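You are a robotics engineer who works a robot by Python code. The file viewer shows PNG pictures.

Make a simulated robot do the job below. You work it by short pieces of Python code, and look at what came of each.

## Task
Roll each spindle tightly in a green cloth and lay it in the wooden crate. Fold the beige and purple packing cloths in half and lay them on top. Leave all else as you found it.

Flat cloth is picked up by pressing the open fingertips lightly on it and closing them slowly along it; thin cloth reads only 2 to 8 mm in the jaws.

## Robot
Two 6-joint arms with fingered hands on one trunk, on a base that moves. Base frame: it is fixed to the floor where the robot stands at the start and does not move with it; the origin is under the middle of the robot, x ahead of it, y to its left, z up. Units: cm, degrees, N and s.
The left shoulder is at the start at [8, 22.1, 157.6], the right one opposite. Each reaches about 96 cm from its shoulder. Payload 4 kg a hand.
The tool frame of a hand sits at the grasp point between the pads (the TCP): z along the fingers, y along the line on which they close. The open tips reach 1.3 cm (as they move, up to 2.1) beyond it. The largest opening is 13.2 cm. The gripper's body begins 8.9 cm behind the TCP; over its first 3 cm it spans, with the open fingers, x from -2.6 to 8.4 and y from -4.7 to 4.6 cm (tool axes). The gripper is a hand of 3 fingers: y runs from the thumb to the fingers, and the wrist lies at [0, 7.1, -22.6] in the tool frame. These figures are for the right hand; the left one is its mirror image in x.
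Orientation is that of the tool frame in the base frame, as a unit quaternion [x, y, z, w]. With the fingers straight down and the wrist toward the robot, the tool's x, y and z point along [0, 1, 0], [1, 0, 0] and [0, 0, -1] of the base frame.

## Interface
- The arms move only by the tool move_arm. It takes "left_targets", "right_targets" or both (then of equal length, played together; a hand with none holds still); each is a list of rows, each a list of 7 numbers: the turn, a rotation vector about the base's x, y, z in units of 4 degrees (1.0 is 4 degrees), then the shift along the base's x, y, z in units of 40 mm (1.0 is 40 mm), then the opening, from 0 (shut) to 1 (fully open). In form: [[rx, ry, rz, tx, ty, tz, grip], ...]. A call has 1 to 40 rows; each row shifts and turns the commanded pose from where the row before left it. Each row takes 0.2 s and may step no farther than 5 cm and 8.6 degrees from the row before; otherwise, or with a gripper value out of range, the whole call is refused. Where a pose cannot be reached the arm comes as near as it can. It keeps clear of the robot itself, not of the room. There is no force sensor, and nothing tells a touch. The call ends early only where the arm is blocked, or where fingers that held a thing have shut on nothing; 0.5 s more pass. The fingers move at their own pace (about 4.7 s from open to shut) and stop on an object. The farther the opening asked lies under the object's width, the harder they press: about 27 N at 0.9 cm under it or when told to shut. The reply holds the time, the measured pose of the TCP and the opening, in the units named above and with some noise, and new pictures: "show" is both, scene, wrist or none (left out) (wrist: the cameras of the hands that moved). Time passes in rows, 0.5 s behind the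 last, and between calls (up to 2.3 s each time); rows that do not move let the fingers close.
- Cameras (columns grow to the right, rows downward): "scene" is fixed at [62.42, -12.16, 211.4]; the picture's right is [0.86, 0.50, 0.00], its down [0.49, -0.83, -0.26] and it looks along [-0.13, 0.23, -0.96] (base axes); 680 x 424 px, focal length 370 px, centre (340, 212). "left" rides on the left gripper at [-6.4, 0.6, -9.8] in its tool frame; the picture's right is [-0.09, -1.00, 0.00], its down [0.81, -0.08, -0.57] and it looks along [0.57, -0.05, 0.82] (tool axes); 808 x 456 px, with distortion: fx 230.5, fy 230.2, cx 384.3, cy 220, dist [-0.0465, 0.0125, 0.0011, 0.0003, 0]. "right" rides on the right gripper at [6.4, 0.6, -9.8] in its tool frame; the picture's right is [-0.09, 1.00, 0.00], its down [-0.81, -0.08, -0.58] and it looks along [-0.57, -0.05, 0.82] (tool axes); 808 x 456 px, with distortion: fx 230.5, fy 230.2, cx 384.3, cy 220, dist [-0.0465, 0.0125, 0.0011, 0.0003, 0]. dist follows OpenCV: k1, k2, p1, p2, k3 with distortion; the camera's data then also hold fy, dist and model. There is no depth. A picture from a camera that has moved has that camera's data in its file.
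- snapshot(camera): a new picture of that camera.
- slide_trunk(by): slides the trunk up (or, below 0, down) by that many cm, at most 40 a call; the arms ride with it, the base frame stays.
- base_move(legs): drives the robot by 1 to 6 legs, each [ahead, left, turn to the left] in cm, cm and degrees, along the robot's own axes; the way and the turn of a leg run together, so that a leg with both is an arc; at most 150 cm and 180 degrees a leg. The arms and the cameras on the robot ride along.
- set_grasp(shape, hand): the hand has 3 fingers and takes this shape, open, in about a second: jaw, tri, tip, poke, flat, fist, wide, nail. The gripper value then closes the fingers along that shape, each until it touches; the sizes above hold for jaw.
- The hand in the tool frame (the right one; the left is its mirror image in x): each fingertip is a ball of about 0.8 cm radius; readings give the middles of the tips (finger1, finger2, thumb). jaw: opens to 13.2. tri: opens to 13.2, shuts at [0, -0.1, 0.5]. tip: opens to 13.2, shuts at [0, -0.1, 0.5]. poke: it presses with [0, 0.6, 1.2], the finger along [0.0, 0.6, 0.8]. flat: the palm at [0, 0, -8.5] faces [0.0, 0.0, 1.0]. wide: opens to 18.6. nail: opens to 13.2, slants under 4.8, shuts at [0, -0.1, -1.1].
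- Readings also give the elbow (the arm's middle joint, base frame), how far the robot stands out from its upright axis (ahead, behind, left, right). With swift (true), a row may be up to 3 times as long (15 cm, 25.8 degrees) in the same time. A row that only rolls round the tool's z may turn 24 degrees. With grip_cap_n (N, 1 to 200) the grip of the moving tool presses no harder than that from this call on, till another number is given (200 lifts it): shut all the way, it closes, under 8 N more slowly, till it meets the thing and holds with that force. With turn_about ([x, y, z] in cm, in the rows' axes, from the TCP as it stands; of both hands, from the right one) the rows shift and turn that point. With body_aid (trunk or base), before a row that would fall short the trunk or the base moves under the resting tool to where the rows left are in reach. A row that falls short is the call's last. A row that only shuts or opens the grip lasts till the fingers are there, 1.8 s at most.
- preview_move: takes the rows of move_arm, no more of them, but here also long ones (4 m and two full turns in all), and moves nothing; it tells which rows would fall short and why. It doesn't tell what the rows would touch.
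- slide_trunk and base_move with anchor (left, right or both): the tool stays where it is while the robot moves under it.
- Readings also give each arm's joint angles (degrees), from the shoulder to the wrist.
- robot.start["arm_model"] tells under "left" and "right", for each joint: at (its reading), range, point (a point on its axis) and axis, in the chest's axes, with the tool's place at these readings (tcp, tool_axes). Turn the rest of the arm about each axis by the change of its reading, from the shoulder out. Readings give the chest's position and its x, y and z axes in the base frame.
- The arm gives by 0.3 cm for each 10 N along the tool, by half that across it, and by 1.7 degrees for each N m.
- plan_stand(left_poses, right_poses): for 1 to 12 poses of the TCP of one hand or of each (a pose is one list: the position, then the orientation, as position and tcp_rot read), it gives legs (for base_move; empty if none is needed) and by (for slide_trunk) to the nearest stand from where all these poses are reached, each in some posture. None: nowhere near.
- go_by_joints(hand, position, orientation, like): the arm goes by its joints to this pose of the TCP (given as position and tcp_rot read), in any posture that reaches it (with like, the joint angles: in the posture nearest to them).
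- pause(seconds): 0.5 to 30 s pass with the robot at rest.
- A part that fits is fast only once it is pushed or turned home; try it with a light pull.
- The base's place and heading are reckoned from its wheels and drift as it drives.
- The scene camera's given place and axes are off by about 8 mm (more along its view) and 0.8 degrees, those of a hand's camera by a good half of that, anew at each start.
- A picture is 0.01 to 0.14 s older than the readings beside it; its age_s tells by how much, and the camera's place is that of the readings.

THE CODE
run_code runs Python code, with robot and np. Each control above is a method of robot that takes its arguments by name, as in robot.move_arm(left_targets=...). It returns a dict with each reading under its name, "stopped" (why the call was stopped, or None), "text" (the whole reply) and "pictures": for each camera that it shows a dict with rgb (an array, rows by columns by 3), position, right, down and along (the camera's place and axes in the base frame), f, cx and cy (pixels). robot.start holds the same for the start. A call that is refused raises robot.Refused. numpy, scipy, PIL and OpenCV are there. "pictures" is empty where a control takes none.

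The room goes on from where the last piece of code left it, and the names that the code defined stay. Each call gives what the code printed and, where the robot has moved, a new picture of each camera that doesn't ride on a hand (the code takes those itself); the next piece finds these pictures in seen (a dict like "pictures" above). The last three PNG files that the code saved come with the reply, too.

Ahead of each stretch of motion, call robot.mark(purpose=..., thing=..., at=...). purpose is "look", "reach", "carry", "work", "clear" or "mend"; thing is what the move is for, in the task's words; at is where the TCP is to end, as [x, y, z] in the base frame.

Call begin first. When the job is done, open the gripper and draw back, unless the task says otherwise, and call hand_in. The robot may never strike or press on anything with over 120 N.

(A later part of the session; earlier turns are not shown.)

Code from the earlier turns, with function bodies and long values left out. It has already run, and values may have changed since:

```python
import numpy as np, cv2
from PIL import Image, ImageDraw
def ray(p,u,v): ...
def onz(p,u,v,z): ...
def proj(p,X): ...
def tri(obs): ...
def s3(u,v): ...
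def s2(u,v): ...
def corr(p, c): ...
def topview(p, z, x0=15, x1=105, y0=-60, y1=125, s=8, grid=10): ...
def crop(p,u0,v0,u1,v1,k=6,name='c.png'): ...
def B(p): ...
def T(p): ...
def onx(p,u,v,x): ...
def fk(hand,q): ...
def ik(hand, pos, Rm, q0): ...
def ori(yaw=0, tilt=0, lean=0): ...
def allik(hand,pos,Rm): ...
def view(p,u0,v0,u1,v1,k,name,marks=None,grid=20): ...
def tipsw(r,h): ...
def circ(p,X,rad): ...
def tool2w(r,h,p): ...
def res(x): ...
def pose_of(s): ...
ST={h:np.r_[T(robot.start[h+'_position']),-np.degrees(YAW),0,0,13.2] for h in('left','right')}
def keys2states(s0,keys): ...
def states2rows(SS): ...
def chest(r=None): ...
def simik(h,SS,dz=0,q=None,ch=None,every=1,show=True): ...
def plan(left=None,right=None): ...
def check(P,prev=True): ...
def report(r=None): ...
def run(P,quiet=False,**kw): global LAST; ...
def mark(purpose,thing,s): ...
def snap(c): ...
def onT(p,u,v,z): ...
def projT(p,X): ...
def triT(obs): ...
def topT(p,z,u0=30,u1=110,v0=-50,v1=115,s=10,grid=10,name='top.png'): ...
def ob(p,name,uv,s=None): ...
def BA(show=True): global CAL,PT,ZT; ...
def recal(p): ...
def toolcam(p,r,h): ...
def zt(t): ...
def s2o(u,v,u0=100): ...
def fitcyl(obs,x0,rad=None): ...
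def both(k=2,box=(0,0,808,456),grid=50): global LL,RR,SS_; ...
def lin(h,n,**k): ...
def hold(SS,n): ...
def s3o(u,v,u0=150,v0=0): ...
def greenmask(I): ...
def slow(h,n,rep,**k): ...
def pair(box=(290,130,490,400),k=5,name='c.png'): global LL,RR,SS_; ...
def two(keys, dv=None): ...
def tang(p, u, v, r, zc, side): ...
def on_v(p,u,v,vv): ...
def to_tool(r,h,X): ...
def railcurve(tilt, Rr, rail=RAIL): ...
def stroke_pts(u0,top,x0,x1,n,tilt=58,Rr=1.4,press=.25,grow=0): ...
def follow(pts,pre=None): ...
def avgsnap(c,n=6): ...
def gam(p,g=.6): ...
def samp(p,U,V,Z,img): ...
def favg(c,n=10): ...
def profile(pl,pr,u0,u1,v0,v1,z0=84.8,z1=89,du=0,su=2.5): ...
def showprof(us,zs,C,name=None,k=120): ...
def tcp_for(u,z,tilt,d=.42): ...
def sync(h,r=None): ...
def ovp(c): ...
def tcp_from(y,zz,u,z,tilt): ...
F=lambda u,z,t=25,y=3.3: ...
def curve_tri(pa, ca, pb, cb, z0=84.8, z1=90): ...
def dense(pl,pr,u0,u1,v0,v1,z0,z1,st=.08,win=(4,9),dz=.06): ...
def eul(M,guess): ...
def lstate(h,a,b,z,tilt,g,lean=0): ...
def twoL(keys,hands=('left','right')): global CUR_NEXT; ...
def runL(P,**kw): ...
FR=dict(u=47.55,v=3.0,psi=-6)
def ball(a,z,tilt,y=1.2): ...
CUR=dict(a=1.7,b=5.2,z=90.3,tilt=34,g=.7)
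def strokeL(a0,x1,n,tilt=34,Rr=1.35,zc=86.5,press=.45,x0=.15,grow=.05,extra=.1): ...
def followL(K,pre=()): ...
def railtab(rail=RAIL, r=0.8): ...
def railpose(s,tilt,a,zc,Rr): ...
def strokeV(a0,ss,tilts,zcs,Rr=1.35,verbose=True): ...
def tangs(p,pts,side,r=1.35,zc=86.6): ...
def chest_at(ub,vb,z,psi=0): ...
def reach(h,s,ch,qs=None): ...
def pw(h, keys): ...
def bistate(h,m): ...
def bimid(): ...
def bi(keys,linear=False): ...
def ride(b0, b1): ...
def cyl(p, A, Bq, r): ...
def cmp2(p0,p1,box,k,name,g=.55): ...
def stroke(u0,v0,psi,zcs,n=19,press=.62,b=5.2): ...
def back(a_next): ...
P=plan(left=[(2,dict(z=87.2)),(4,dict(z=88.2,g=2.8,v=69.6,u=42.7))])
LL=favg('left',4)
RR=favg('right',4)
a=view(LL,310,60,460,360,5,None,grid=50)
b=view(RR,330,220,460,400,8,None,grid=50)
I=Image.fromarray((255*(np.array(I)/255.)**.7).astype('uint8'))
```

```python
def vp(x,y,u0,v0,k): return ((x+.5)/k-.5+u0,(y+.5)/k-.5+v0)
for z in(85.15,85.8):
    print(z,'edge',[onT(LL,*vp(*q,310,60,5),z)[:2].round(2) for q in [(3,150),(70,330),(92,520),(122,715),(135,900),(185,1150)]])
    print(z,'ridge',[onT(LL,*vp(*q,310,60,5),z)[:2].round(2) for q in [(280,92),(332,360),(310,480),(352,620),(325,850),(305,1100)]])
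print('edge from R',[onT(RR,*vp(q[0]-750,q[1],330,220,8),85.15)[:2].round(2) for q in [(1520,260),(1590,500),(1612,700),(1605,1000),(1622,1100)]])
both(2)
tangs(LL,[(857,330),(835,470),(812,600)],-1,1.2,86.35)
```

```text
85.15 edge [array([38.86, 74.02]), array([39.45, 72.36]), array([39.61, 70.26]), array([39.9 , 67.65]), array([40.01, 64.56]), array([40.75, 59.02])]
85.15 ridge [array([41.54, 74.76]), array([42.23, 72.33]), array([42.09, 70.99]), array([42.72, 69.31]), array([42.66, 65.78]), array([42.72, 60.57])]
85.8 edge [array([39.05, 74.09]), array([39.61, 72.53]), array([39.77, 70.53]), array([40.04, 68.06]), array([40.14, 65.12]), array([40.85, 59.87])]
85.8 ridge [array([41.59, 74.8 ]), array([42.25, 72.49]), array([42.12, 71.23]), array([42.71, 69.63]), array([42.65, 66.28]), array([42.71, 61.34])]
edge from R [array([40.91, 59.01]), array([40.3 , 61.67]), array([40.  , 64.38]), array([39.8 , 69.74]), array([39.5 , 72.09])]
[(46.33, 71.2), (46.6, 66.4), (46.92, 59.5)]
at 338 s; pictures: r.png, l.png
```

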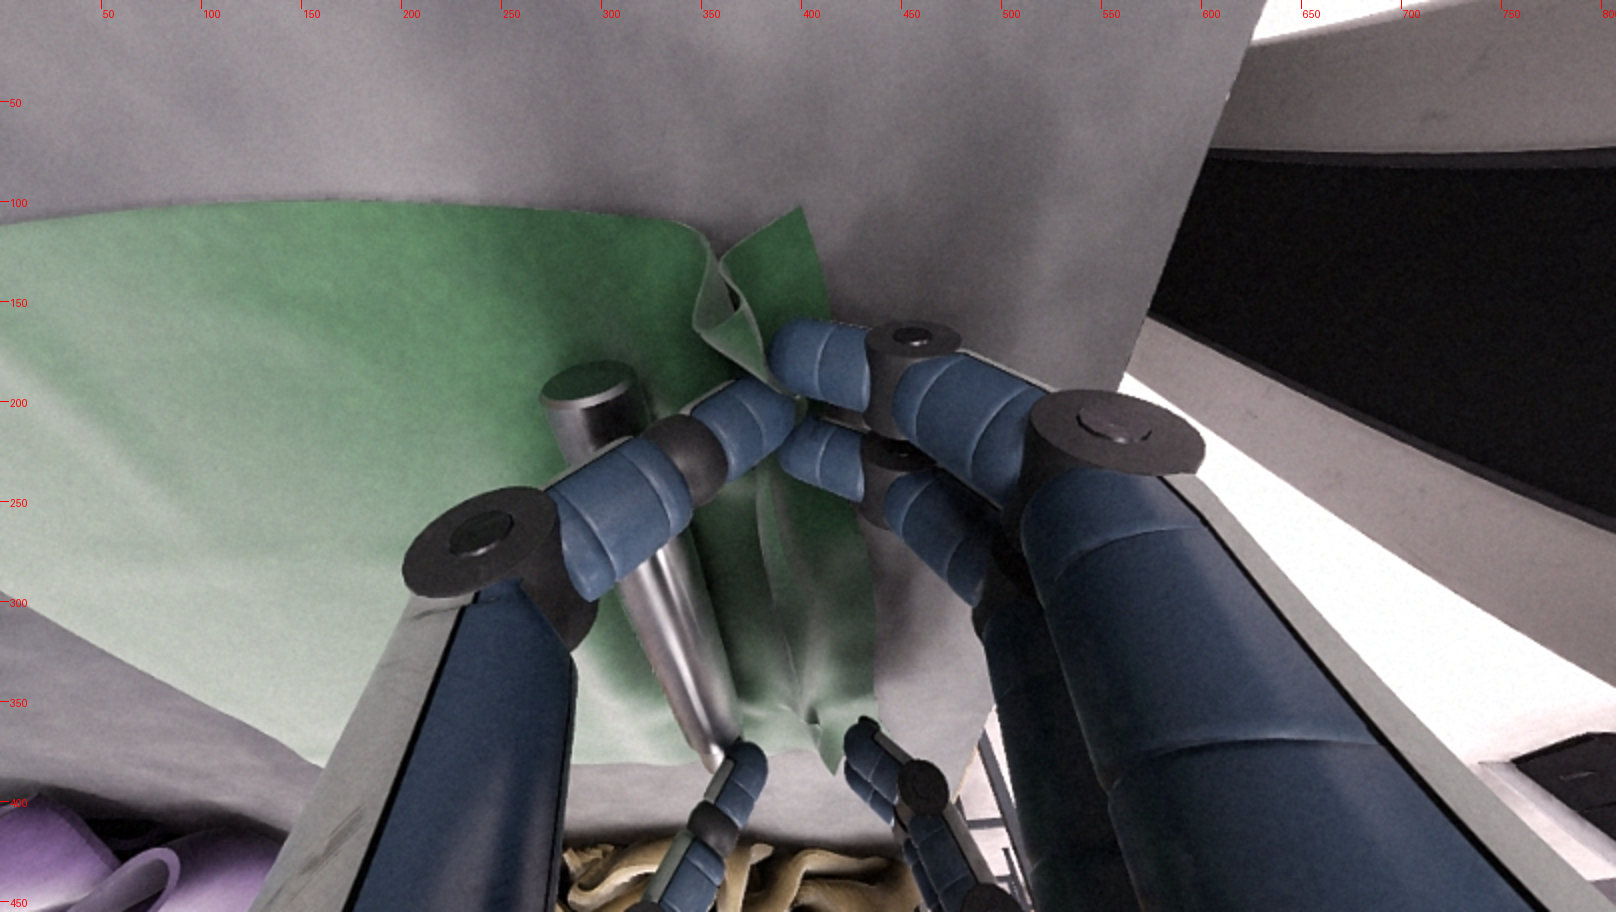

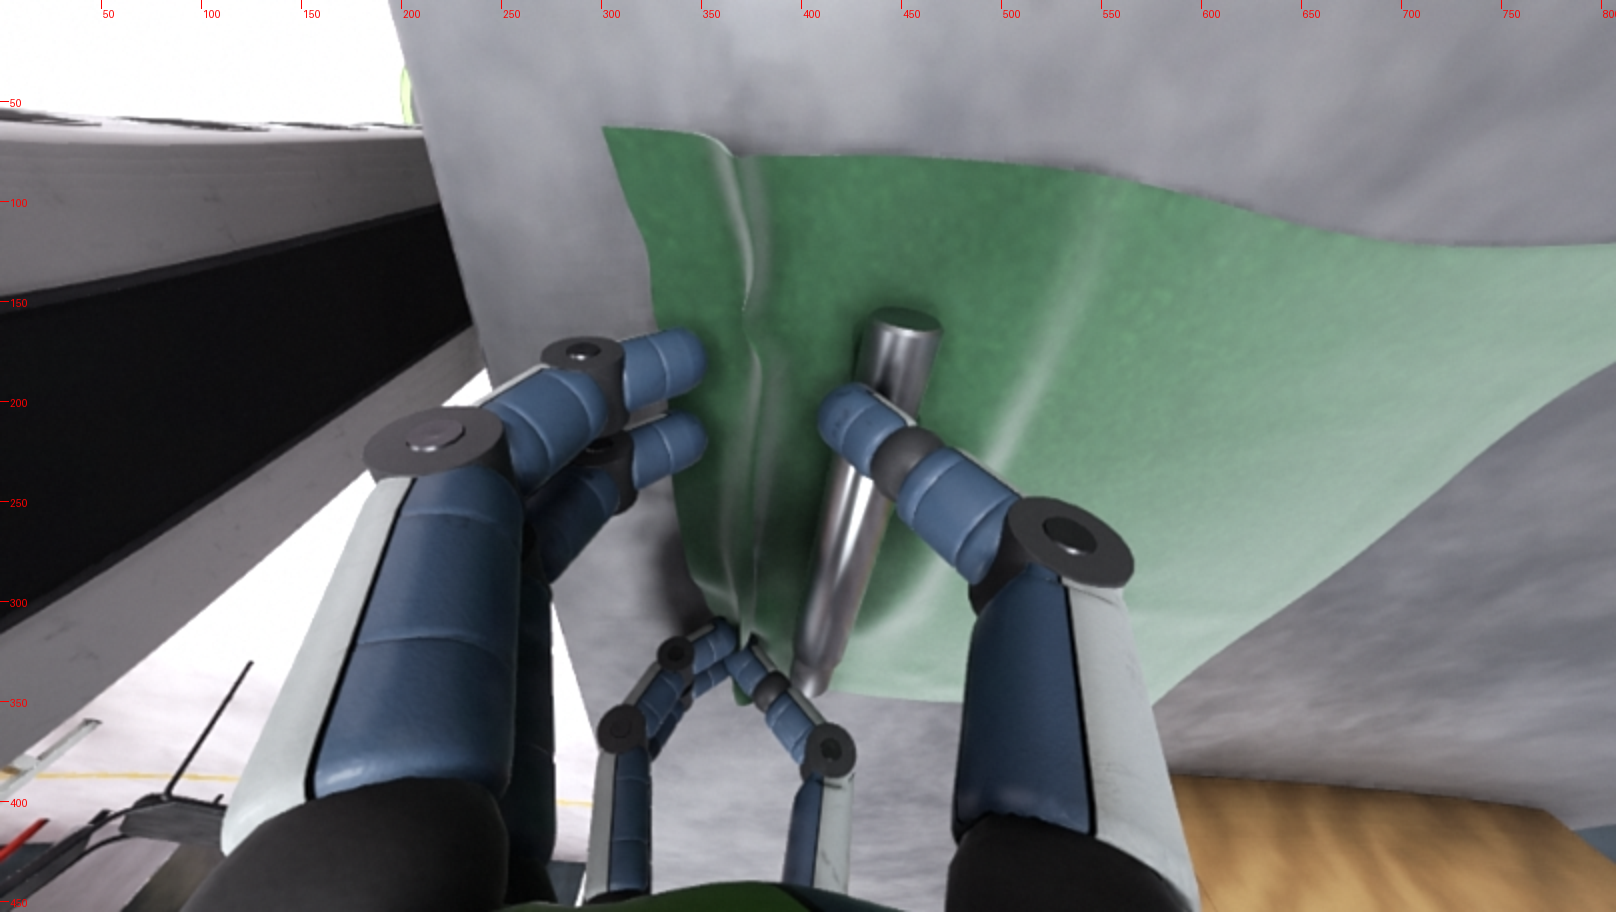

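```python
print('corner',triT([(LL,*s2(603,126)),(RR,*s2(836,775))]))
print('notch',triT([(LL,*s2(745,312)),(RR,*s2(812,720))]))
print('ridge end',triT([(LL,*s2(735,155)),(RR,*s2(818,752))]))
print('spindle ends',onT(LL,*s2(906,321),86.35),onT(RR,*s2(588,382),86.35))
tangs(LL,[(838,470),(820,540),(802,630)],-1,1.2,86.35);tangs(LL,[(893,505),(865,585),(842,650)],1,1.2,86.35)
LL=favg('left',6);RR=favg('right',6)
a=view(LL,290,50,430,240,7,None,grid=50);b=view(RR,360,320,450,400,12,None,grid=50)
I=Image.new('RGB',(a.width+b.width,a.height));I.paste(a,(0,0));I.paste(b,(a.width,0));I.save('c.png')
```

```text
corner (array([40.37, 75.1 , 86.8 ]), [1.25, 1.25])
notch (array([42.31, 71.14, 85.57]), [0.17, 0.17])
ridge end (array([41.97, 74.82, 85.49]), [0.33, 0.33])
spindle ends [46.29857922 71.63478468 86.35      ] [46.5230292  53.88183133 86.35      ]
[(46.7, 66.4), (46.66, 63.1), (46.81, 57.3)]
[(46.26, 65.8), (46.26, 61.7), (46.27, 57.3)]
at 338 s; pictures: none, as the robot has not moved
```

View /tmp/c.png

```text
The path /tmp/c.png does not exist. Please provide a valid path.
```

```python
I.save('c2.png');import os;print(os.getcwd())
```

```text
/workdir/runs/start0
at 338 s; pictures: none, as the robot has not moved
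```

```python
a=view(LL,290,50,430,240,7,None,grid=50);b=view(RR,360,320,450,400,11,None,grid=50)
I=Image.new('RGB',(a.width+b.width,a.height));I.paste(a,(0,0));I.paste(b,(a.width,0));I.save('c.png')
```

```text
at 338 s; pictures: c.png
```

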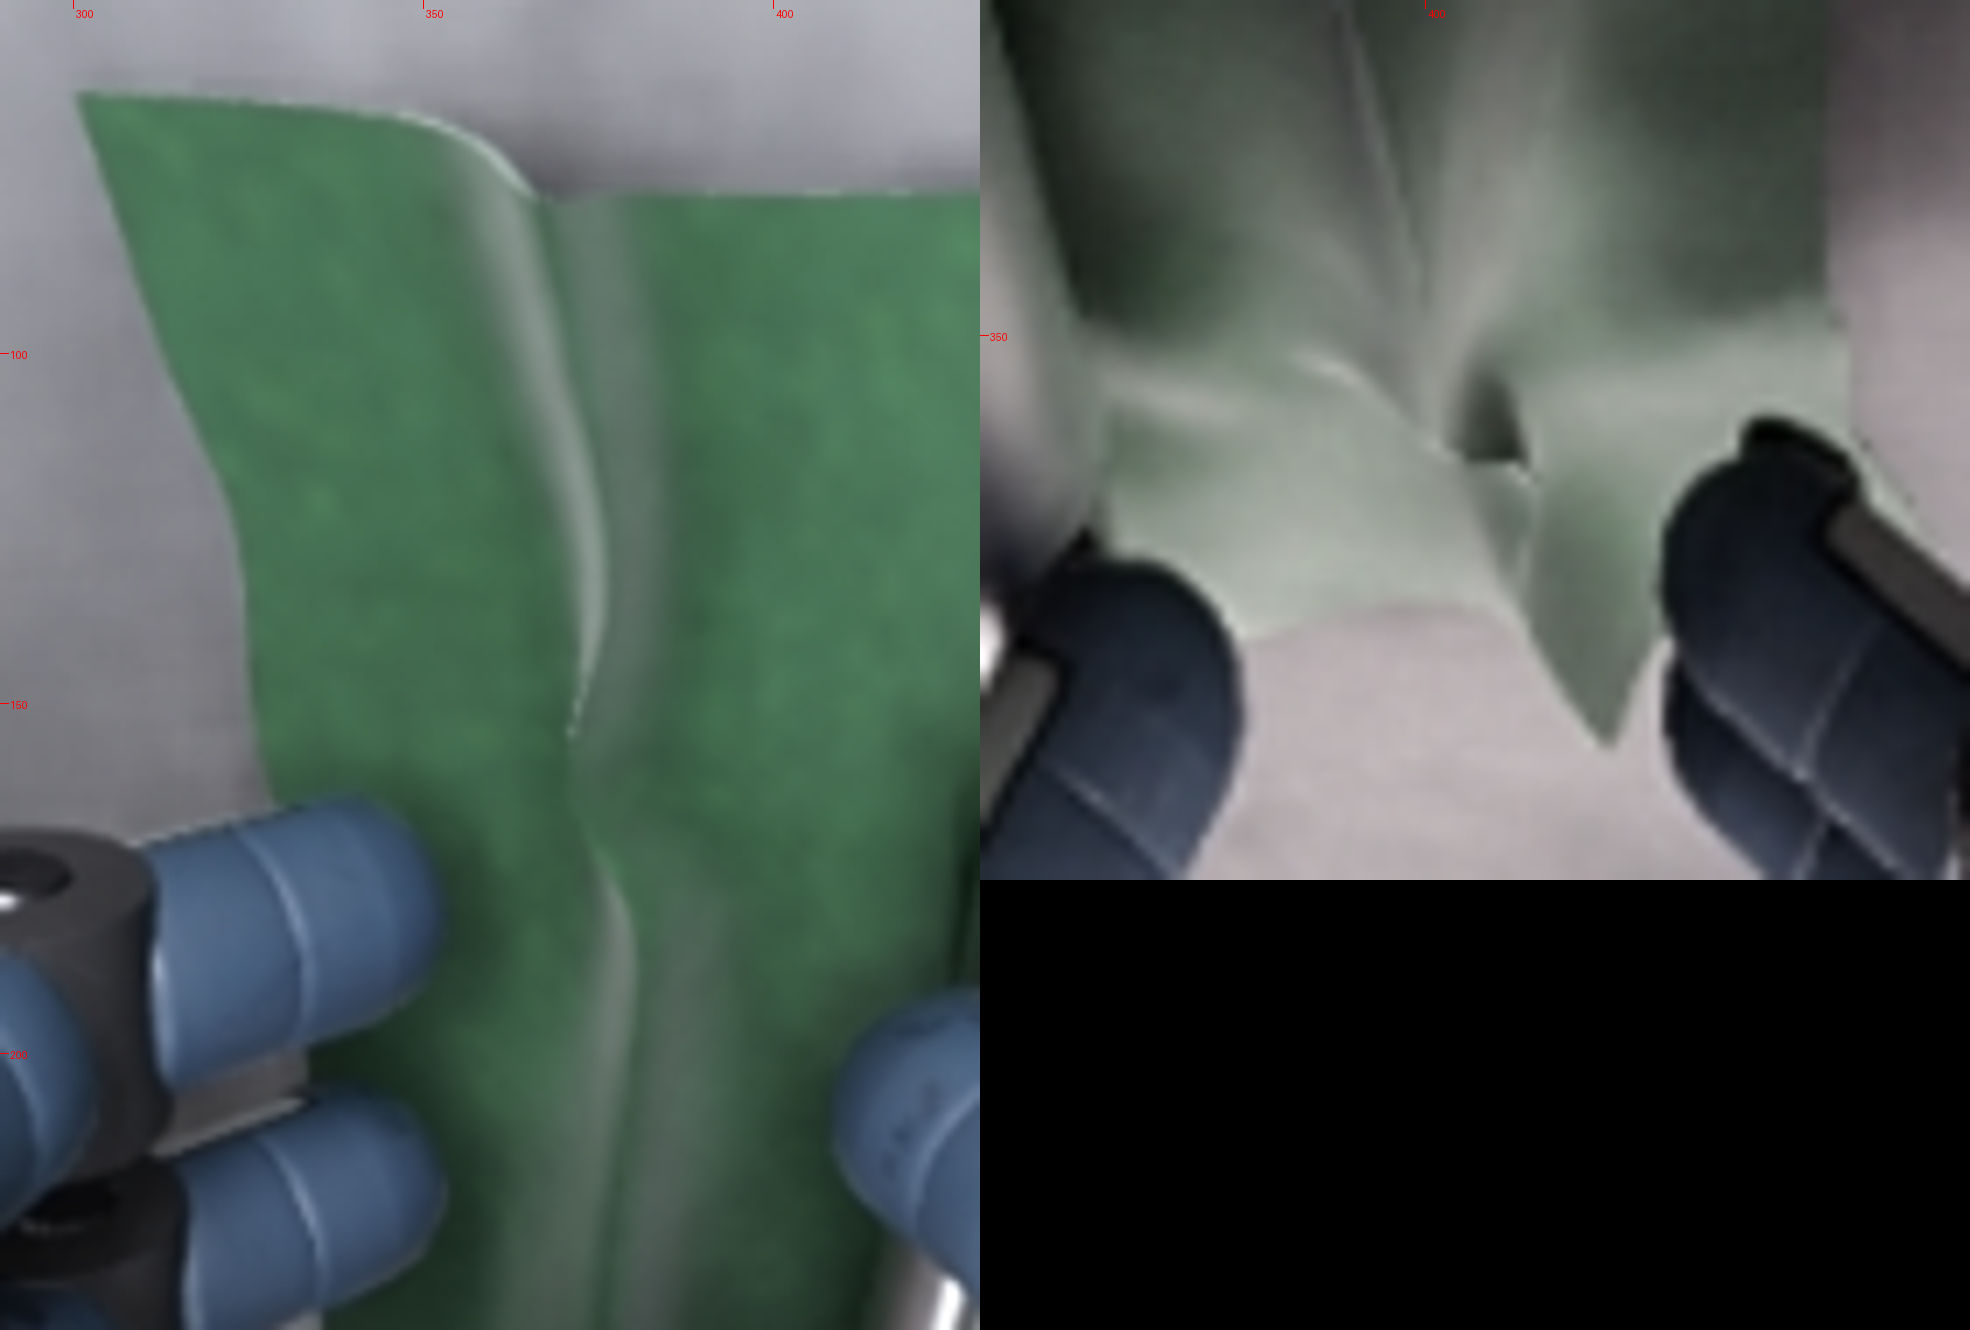

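```python
print('ridge end',triT([(LL,*s2(735,155)),(RR,*s2(836,775))]))
mark('mend','green cloth',[42.5,73.2,86.1])
P=plan(left=[(4,dict(u=41.9,v=73.2,z=87.7,g=2.2)),(2,dict(z=86.7)),(2,dict(z=86.2))])
run(P)
P={'left':slow('left',4,2,u=42.45,g=.6,z=86.1)}
run(P)
pair((290,90,490,290),5)
```

```text
ridge end (array([41.64, 74.87, 86.46]), [0.07, 0.07])
left cmd [  41.9   73.2   86.2 -180.    -1.5    0.     2.2] off [ 0.16 -0.02  0.27] [ 0.1 -0.4  0.2] w 2.18 tips [[-1.27, 1.95, 0.48], [1.21, 1.9, 0.51], [-0.09, -1.91, 0.44]] q [-38.1, -36.2, 125.9, -26.3, -59.9, -135.2]
right cmd [ 42.57  55.1   86.05 180.    -1.5    0.     0.  ] off [-0.04 -0.03  0.23] [-0.1  0.1  0.1] w 0.39 tips [[1.21, 0.59, 0.2], [-1.24, 0.62, 0.31], [0.0, -0.59, 0.18]] q [-54.0, -26.9, 120.7, -32.3, -72.3, -121.2]
t 339.6 chest [6.3, 61.79, 145.66] base [6.35, 61.91, 9.9]
left cmd [  42.45   73.2    86.1  -180.     -1.5     0.      0.6 ] off [ 0.07 -0.05  0.2 ] [ 0.1 -0.   0.2] w 0.55 tips [[-1.21, 0.7, 0.44], [1.22, 0.64, 0.43], [-0.04, -0.74, 0.15]] q [-37.0, -35.4, 125.3, -25.4, -59.8, -136.6]
right cmd [ 42.57  55.1   86.05 180.    -1.5    0.     0.  ] off [-0.04 -0.03  0.23] [-0.1  0.1  0.1] w 0.35 tips [[1.21, 0.59, 0.2], [-1.24, 0.62, 0.31], [0.0, -0.59, 0.18]] q [-54.0, -26.9, 120.7, -32.3, -72.3, -121.2]
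t 342.4 chest [6.29, 61.78, 145.65] base [6.35, 61.91, 9.9]
at 342 s; pictures: scene, c.png
```

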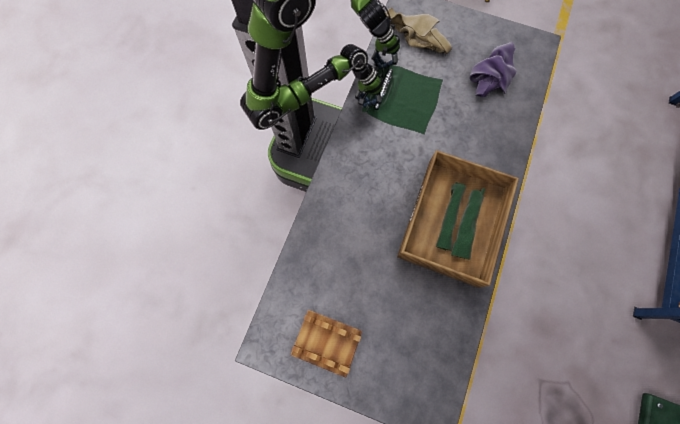

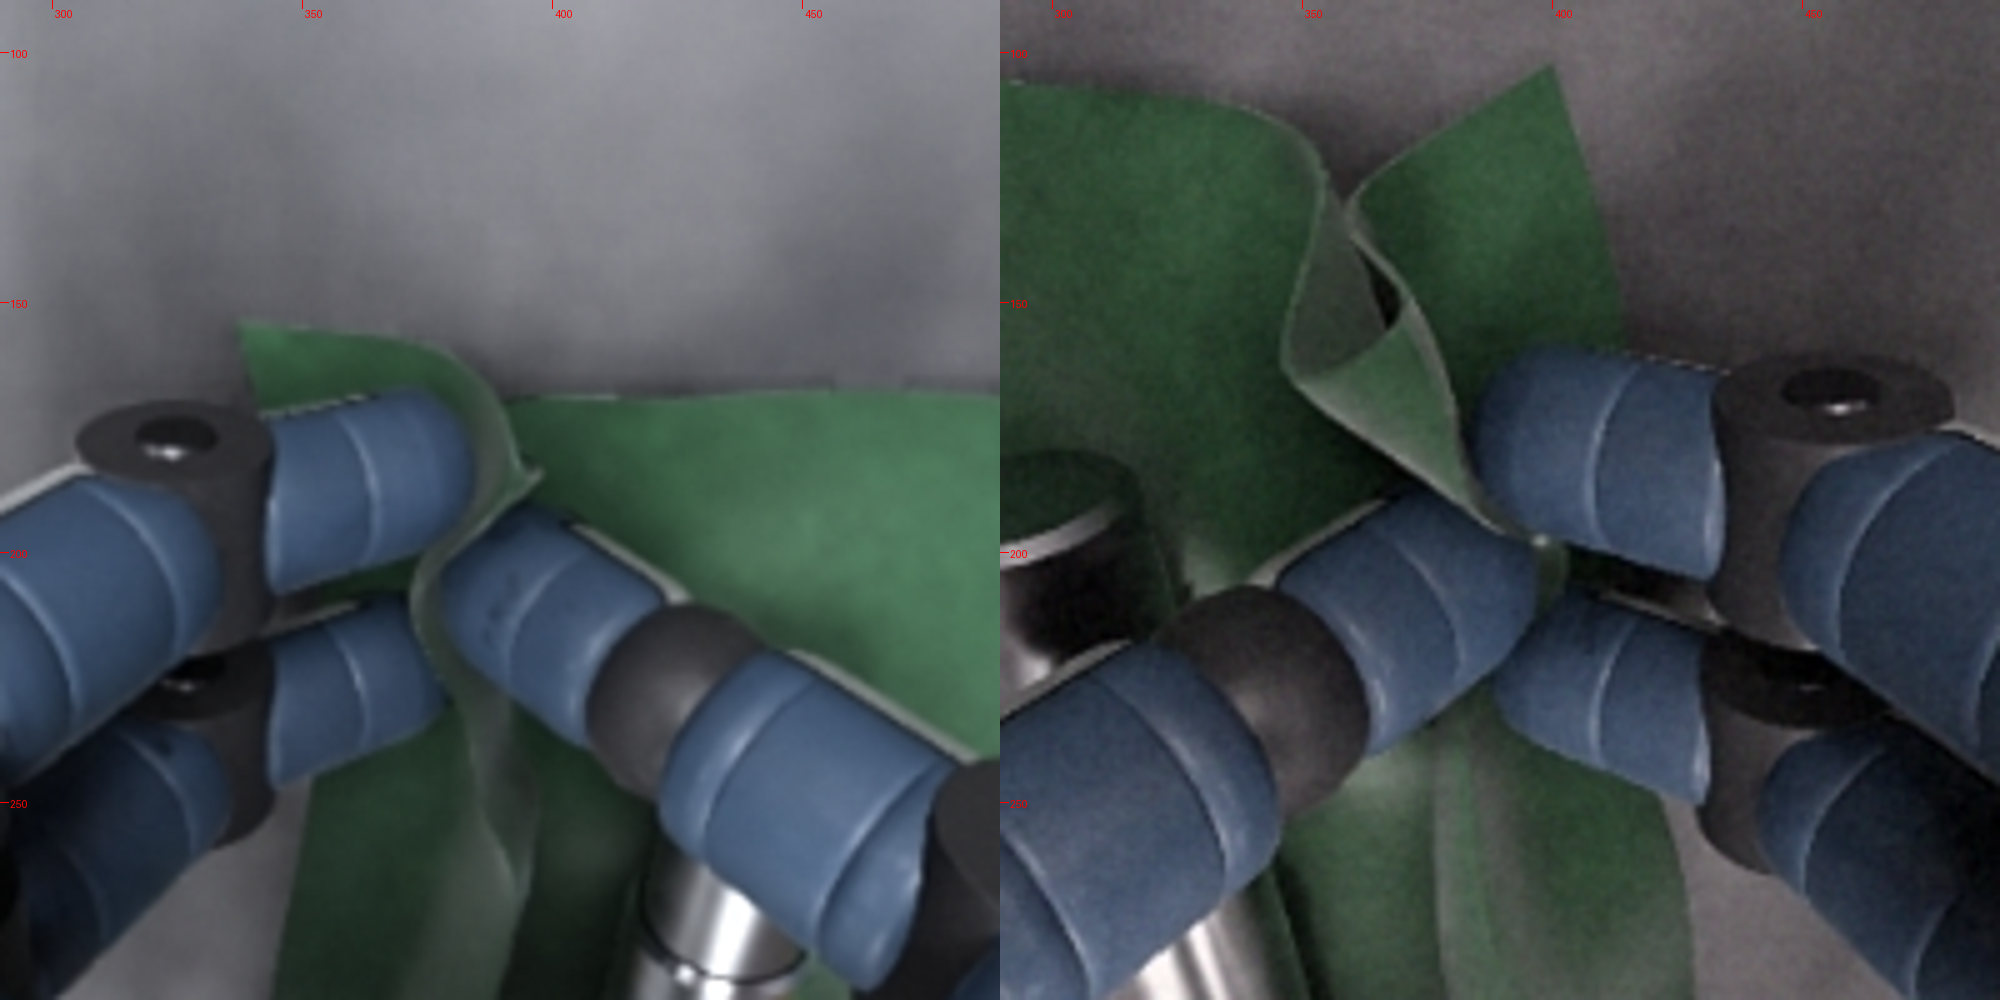

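```python
P={'left':pw('left',[(1,dict(g=0,u=42.5)),(3,{})])}
run(P,grip_cap_n=12)
def over(S): return [(5,dict(u=S-2.1,z=88.8)),(4,dict(u=S+.25,z=89.3)),(5,dict(u=S+3,z=89.15,tilt=-7)),(5,dict(u=S+4.65,z=88.1,tilt=-14))]
P=plan(left=over(46.3),right=over(46.55));check(P,prev=False)
mark('work','roll spindle in green cloth',P['right'][-1])
run(P,grip_cap_n=12)
both(2)
```

```text
left cmd [  42.5   73.2   86.1 -180.    -1.5    0.     0. ] off [ 0.04 -0.06  0.16] [ 0.  -0.1  0.2] w 0.51 tips [[-1.08, 0.64, 0.32], [1.18, 0.6, 0.27], [0.02, -0.59, 0.15]] q [-37.0, -35.4, 125.2, -25.4, -59.7, -136.6]
right cmd [ 42.57  55.1   86.05 180.    -1.5    0.     0.  ] off [-0.04 -0.03  0.23] [-0.1  0.1  0.1] w 0.35 tips [[1.21, 0.59, 0.2], [-1.24, 0.62, 0.31], [0.0, -0.59, 0.18]] q [-54.0, -26.9, 120.8, -32.3, -72.3, -121.2]
t 343.6 chest [6.3, 61.78, 145.64] base [6.35, 61.9, 9.9]
left 19 rows, max turn 1.8, max shift 0.9
left ik err max 0.00 at 15 min [ -36.  -35.  117.  -24.  -77. -161.] max [ -20.  -15.  128.   -8.  -59. -138.] step [1. 2. 2. 1. 2. 2.] end [ -20.  -15.  117.   -8.  -77. -161.]
right 19 rows, max turn 1.8, max shift 0.9
right ik err max 0.00 at 18 min [ -53.  -26.  113.  -32.  -80. -147.] max [ -32.  -10.  123.  -14.  -72. -122.] step [2. 1. 2. 2. 1. 2.] end [ -32.  -10.  113.  -14.  -80. -147.]
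left cmd [  50.95   73.2    88.1  -180.    -14.      0.      0.  ] off [ 0.08 -0.06  0.01] [ 0.3 -0.   0. ] w 0.47 tips [[-1.08, 0.64, 0.32], [1.18, 0.6, 0.27], [0.02, -0.59, 0.15]] q [-20.3, -15.9, 117.6, -8.8, -77.2, -160.4]
right cmd [ 51.2  55.1  88.1 180.  -14.    0.    0. ] off [ 0.09 -0.06 -0.08] [-0.1 -0.3 -0. ] w 0.2 tips [[1.19, 0.58, 0.43], [-1.2, 0.6, 0.43], [-0.08, -0.53, 0.15]] q [-32.8, -11.2, 113.4, -14.5, -80.2, -146.7]
t 348.5 chest [6.51, 61.83, 145.64] base [6.35, 61.9, 9.9]
at 348 s; pictures: scene, r.png, l.png
```

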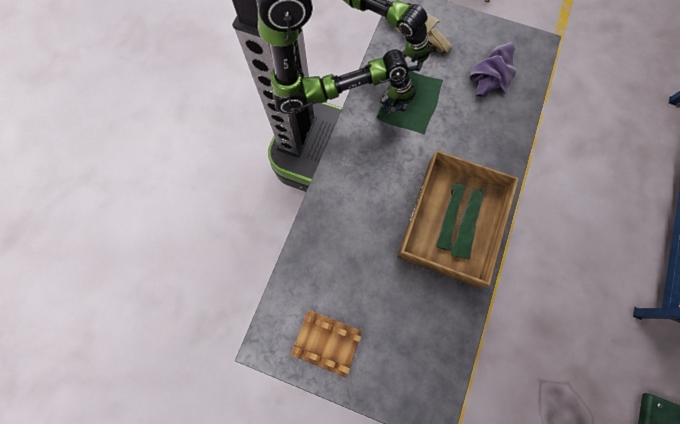

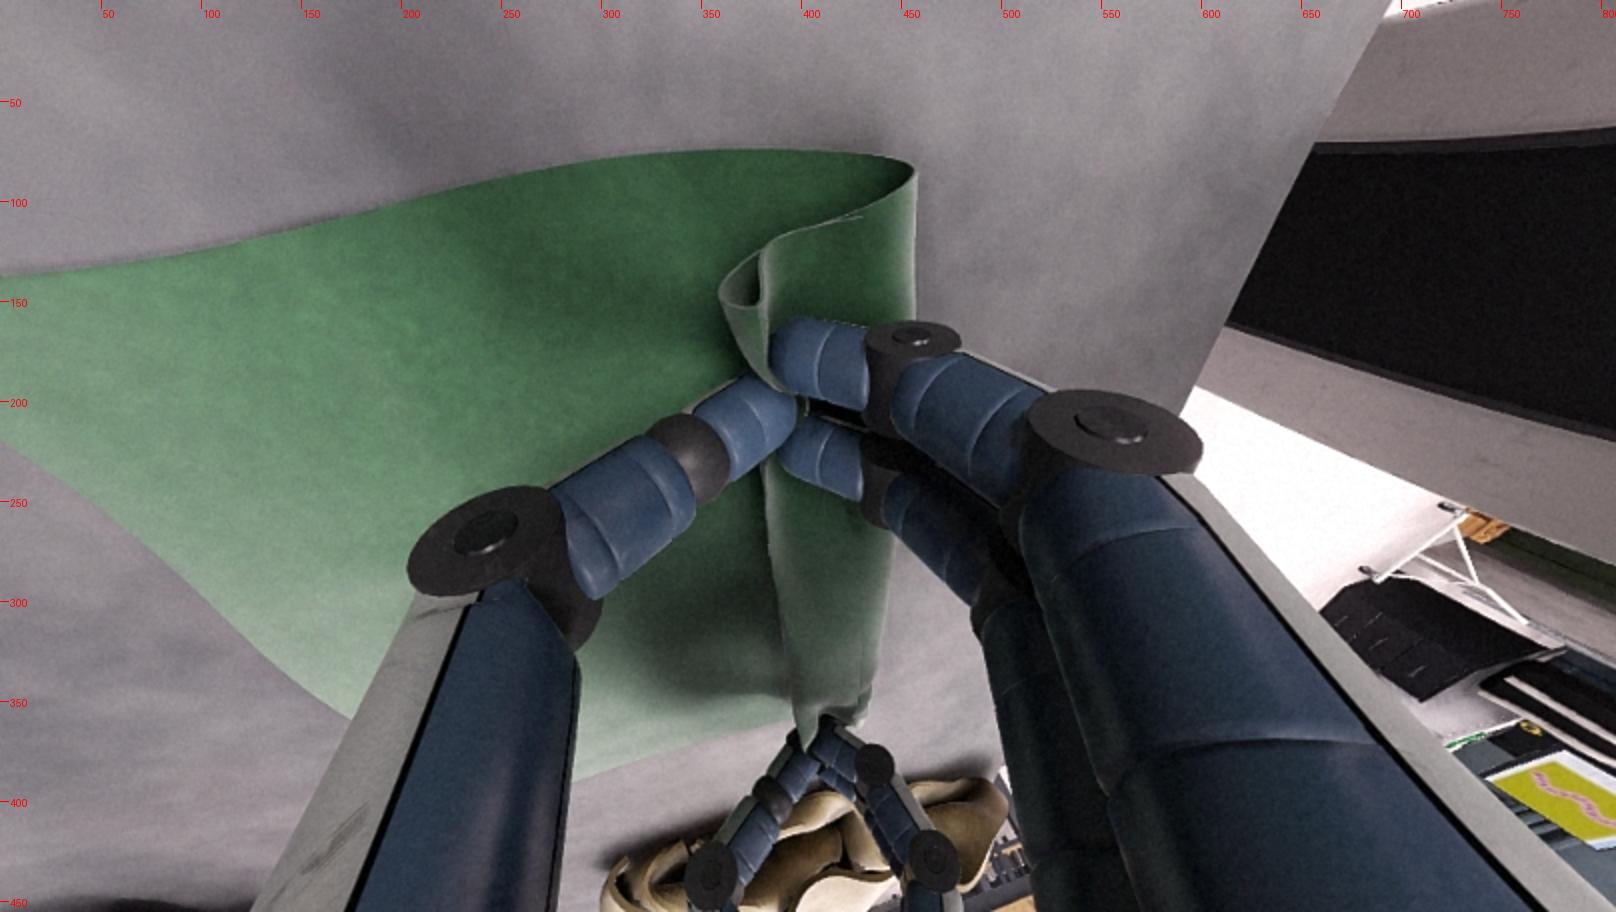

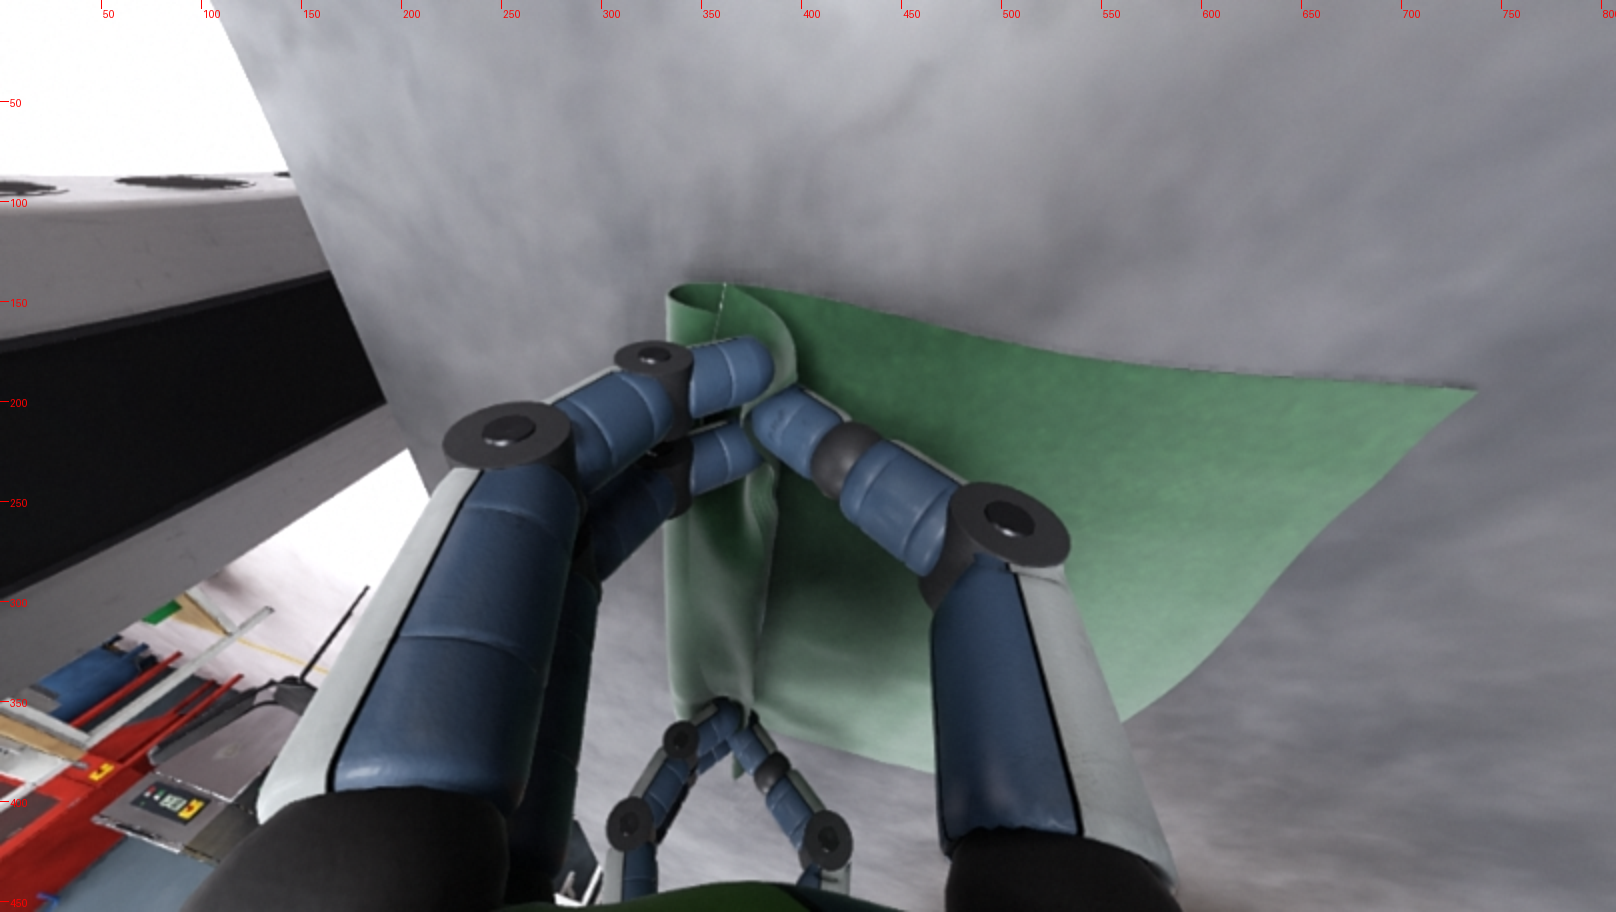

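```python
tangs(LL,[(667,300),(665,540),(669,640),(677,715)],-1,1.32,86.42)
tangs(RR,[(917,180),(915,310),(893,540),(878,660)],-1,1.32,86.42)
print('far',[onT(LL,*s2(*q),85.15)[:2].round(2) for q in [(1477,392),(1340,520),(1230,632),(1125,720)]],[onT(RR,*s2(*q),85.15)[:2].round(2) for q in [(3,442),(150,555),(350,718)]])
```

```text
[(49.43, 75.2), (49.07, 66.4), (48.99, 60.0), (49.19, 52.8)]
[(49.3, 51.0), (49.1, 53.6), (49.12, 61.2), (49.24, 68.3)]
far [array([66.7 , 75.84]), array([66.96, 71.89]), array([67.4 , 66.72]), array([67.36, 60.25])] [array([66.98, 53.67]), array([67.19, 57.09]), array([67.53, 65.7 ])]
at 348 s; pictures: none, as the robot has not moved
```

```python
mark('work','roll spindle in green cloth',[51,57.8,90.4])
P={h:pw(h,[(4,dict(g=1.6,u=ST[h][0]+.9)),(1,{})]) for h in('left','right')}
run(P,grip_cap_n=200,quiet=True)
FR.update(u=49.1,v=62.8,psi=0.5);OFF={'left':np.array([0.,-.06,0]),'right':np.array([-.03,-.06,-.03])}
c=dict(a=1.6,b=5.2,z=90.5,tilt=33,g=.7)
P=plan(**{h:[(3,dict(z=90.3,u=ST[h][0]+.7,tilt=-11)),(10,lstate(h,**c))] for h in('left','right')});check(P,prev=False)
run(P);CUR.update(c)
both(2)
```

```text
left 13 rows, max turn 6.2, max shift 1.1
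left ik err max 0.00 at 7 min [ -58.  -32.  116.  -73.  -78. -162.] max [-19. -14. 125.  -8. -53. -96.] step [ 6.  3.  2. 11.  6. 12.] end [-58. -32. 118. -73. -58. -96.]
right 13 rows, max turn 6.2, max shift 1.1
right ik err max 0.00 at 1 min [ -65.  -26.  112.  -72.  -82. -148.] max [-32.  -9. 120. -14. -63. -96.] step [5. 3. 2. 9. 4. 9.] end [-65. -26. 114. -72. -66. -96.]
left cmd [  50.65   68.07   90.5  -179.58   33.      0.27    0.7 ] off [ 0.04 -0.06  0.03] [0.2 0.1 0. ] w 0.66 tips [[-1.23, 1.07, 0.62], [1.2, 1.15, 0.54], [-0.09, -1.33, 0.51]] q [-59.0, -32.2, 118.1, -72.5, -58.9, -95.8]
right cmd [ 50.78  57.67  90.53 180.42  33.     0.27   0.7 ] off [-0.03 -0.13 -0.05] [ 0.2 -0.1  0.1] w 0.82 tips [[1.18, 1.06, 0.59], [-1.21, 1.2, 0.53], [-0.05, -1.19, 0.38]] q [-65.7, -26.1, 114.5, -72.3, -66.5, -95.5]
t 353.4 chest [6.42, 61.82, 145.64] base [6.35, 61.9, 9.9]
at 353 s; pictures: scene, r.png, l.png
```

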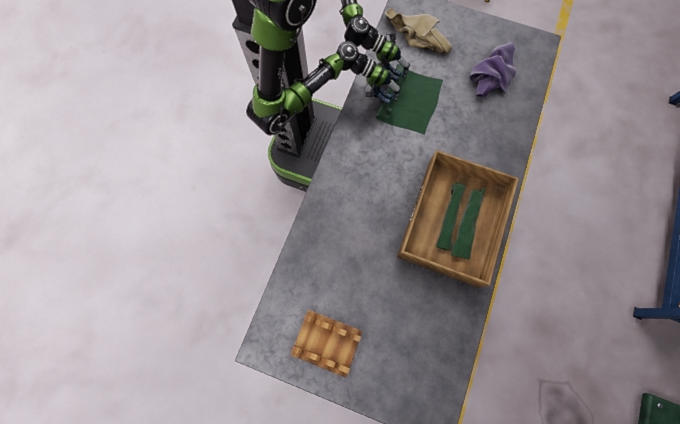

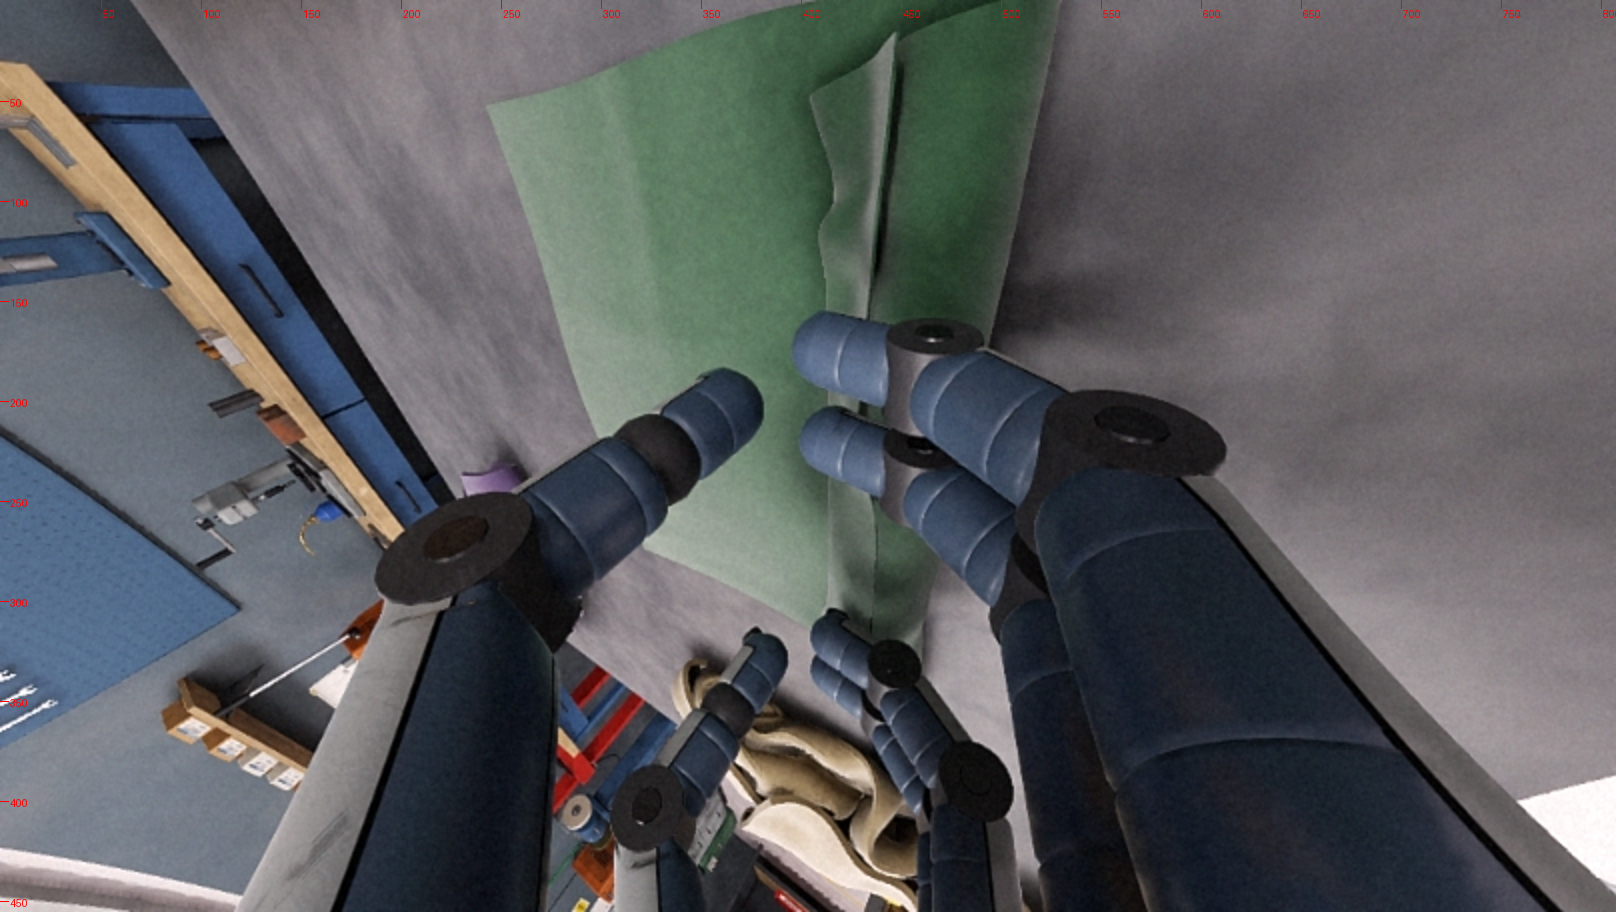

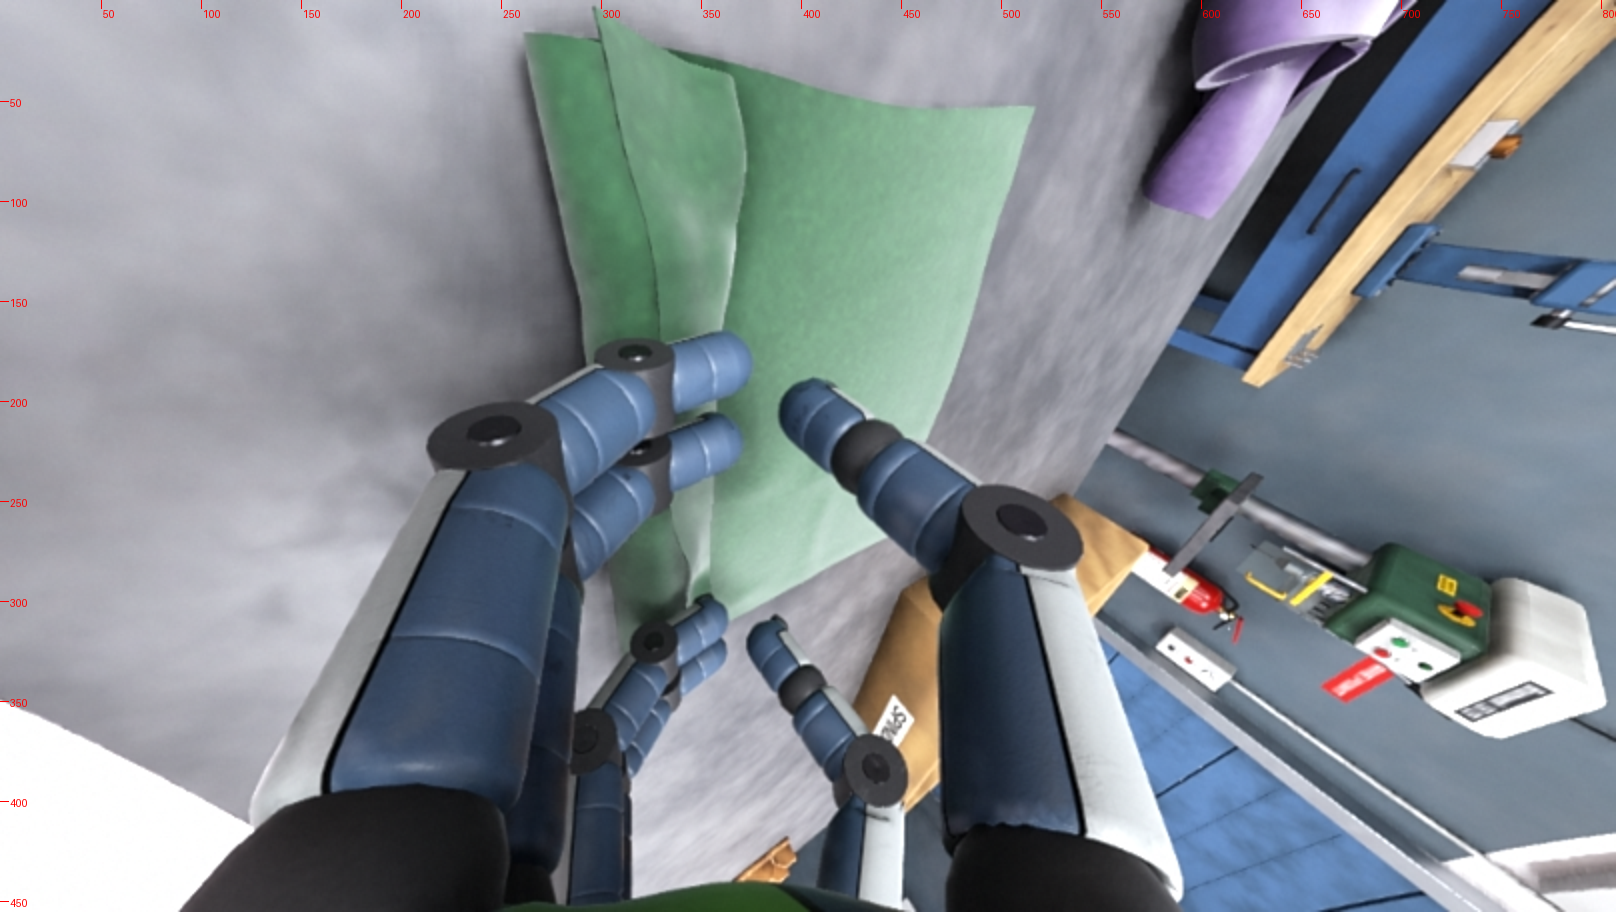

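```python
tangs(LL,[(526,40),(560,200),(580,300),(584,360),(612,590),(618,640)],-1,1.32,86.42)
tangs(RR,[(1060,5),(1022,200),(992,340),(935,575),(924,630)],-1,1.32,86.42)
print(triT([(LL,*s2(716,560)),(RR,*s2(826,310))]))
for z in(85.3,86,86.7):
  print(z,'fold',[onT(LL,*s2(*q),z)[:2].round(1) for q in [(733,76),(745,160),(726,325),(712,560)]],[onT(RR,*s2(*q),z)[:2].round(1) for q in [(810,96),(820,235),(827,400),(829,590)]])
LL=favg('left',4);RR=favg('right',4)
a=view(LL,250,0,400,330,4,None,grid=50);b=view(RR,380,0,540,330,4,None,grid=50)
I=Image.new('RGB',(a.width+b.width,a.height));I.paste(a,(0,0));I.paste(b,(a.width,0));I.save('c.png')
```

```text
[(48.66, 74.9), (48.92, 72.1), (49.09, 69.7), (49.0, 68.0), (48.84, 58.1), (48.76, 54.6)]
[(48.82, 51.0), (48.81, 54.0), (48.84, 57.0), (49.05, 65.9), (49.02, 69.3)]
(array([52.24, 57.04, 85.92]), [0.13, 0.13])
85.3 fold [array([52.4, 75. ]), array([53. , 73.1]), array([52.6, 68.1]), array([52.5, 56.2])] [array([52.8, 51.9]), array([52.6, 55.1]), array([52.4, 60.4]), array([52.4, 70.9])]
86 fold [array([52.1, 74.9]), array([52.6, 73.1]), array([52.2, 68.4]), array([52.1, 57.2])] [array([52.4, 51.9]), array([52.2, 55. ]), array([52.1, 60. ]), array([52. , 69.8])]
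86.7 fold [array([51.7, 74.8]), array([52.1, 73.1]), array([51.8, 68.7]), array([51.7, 58.1])] [array([52. , 51.9]), array([51.8, 54.8]), array([51.7, 59.5]), array([51.7, 68.8])]
at 353 s; pictures: c.png
```

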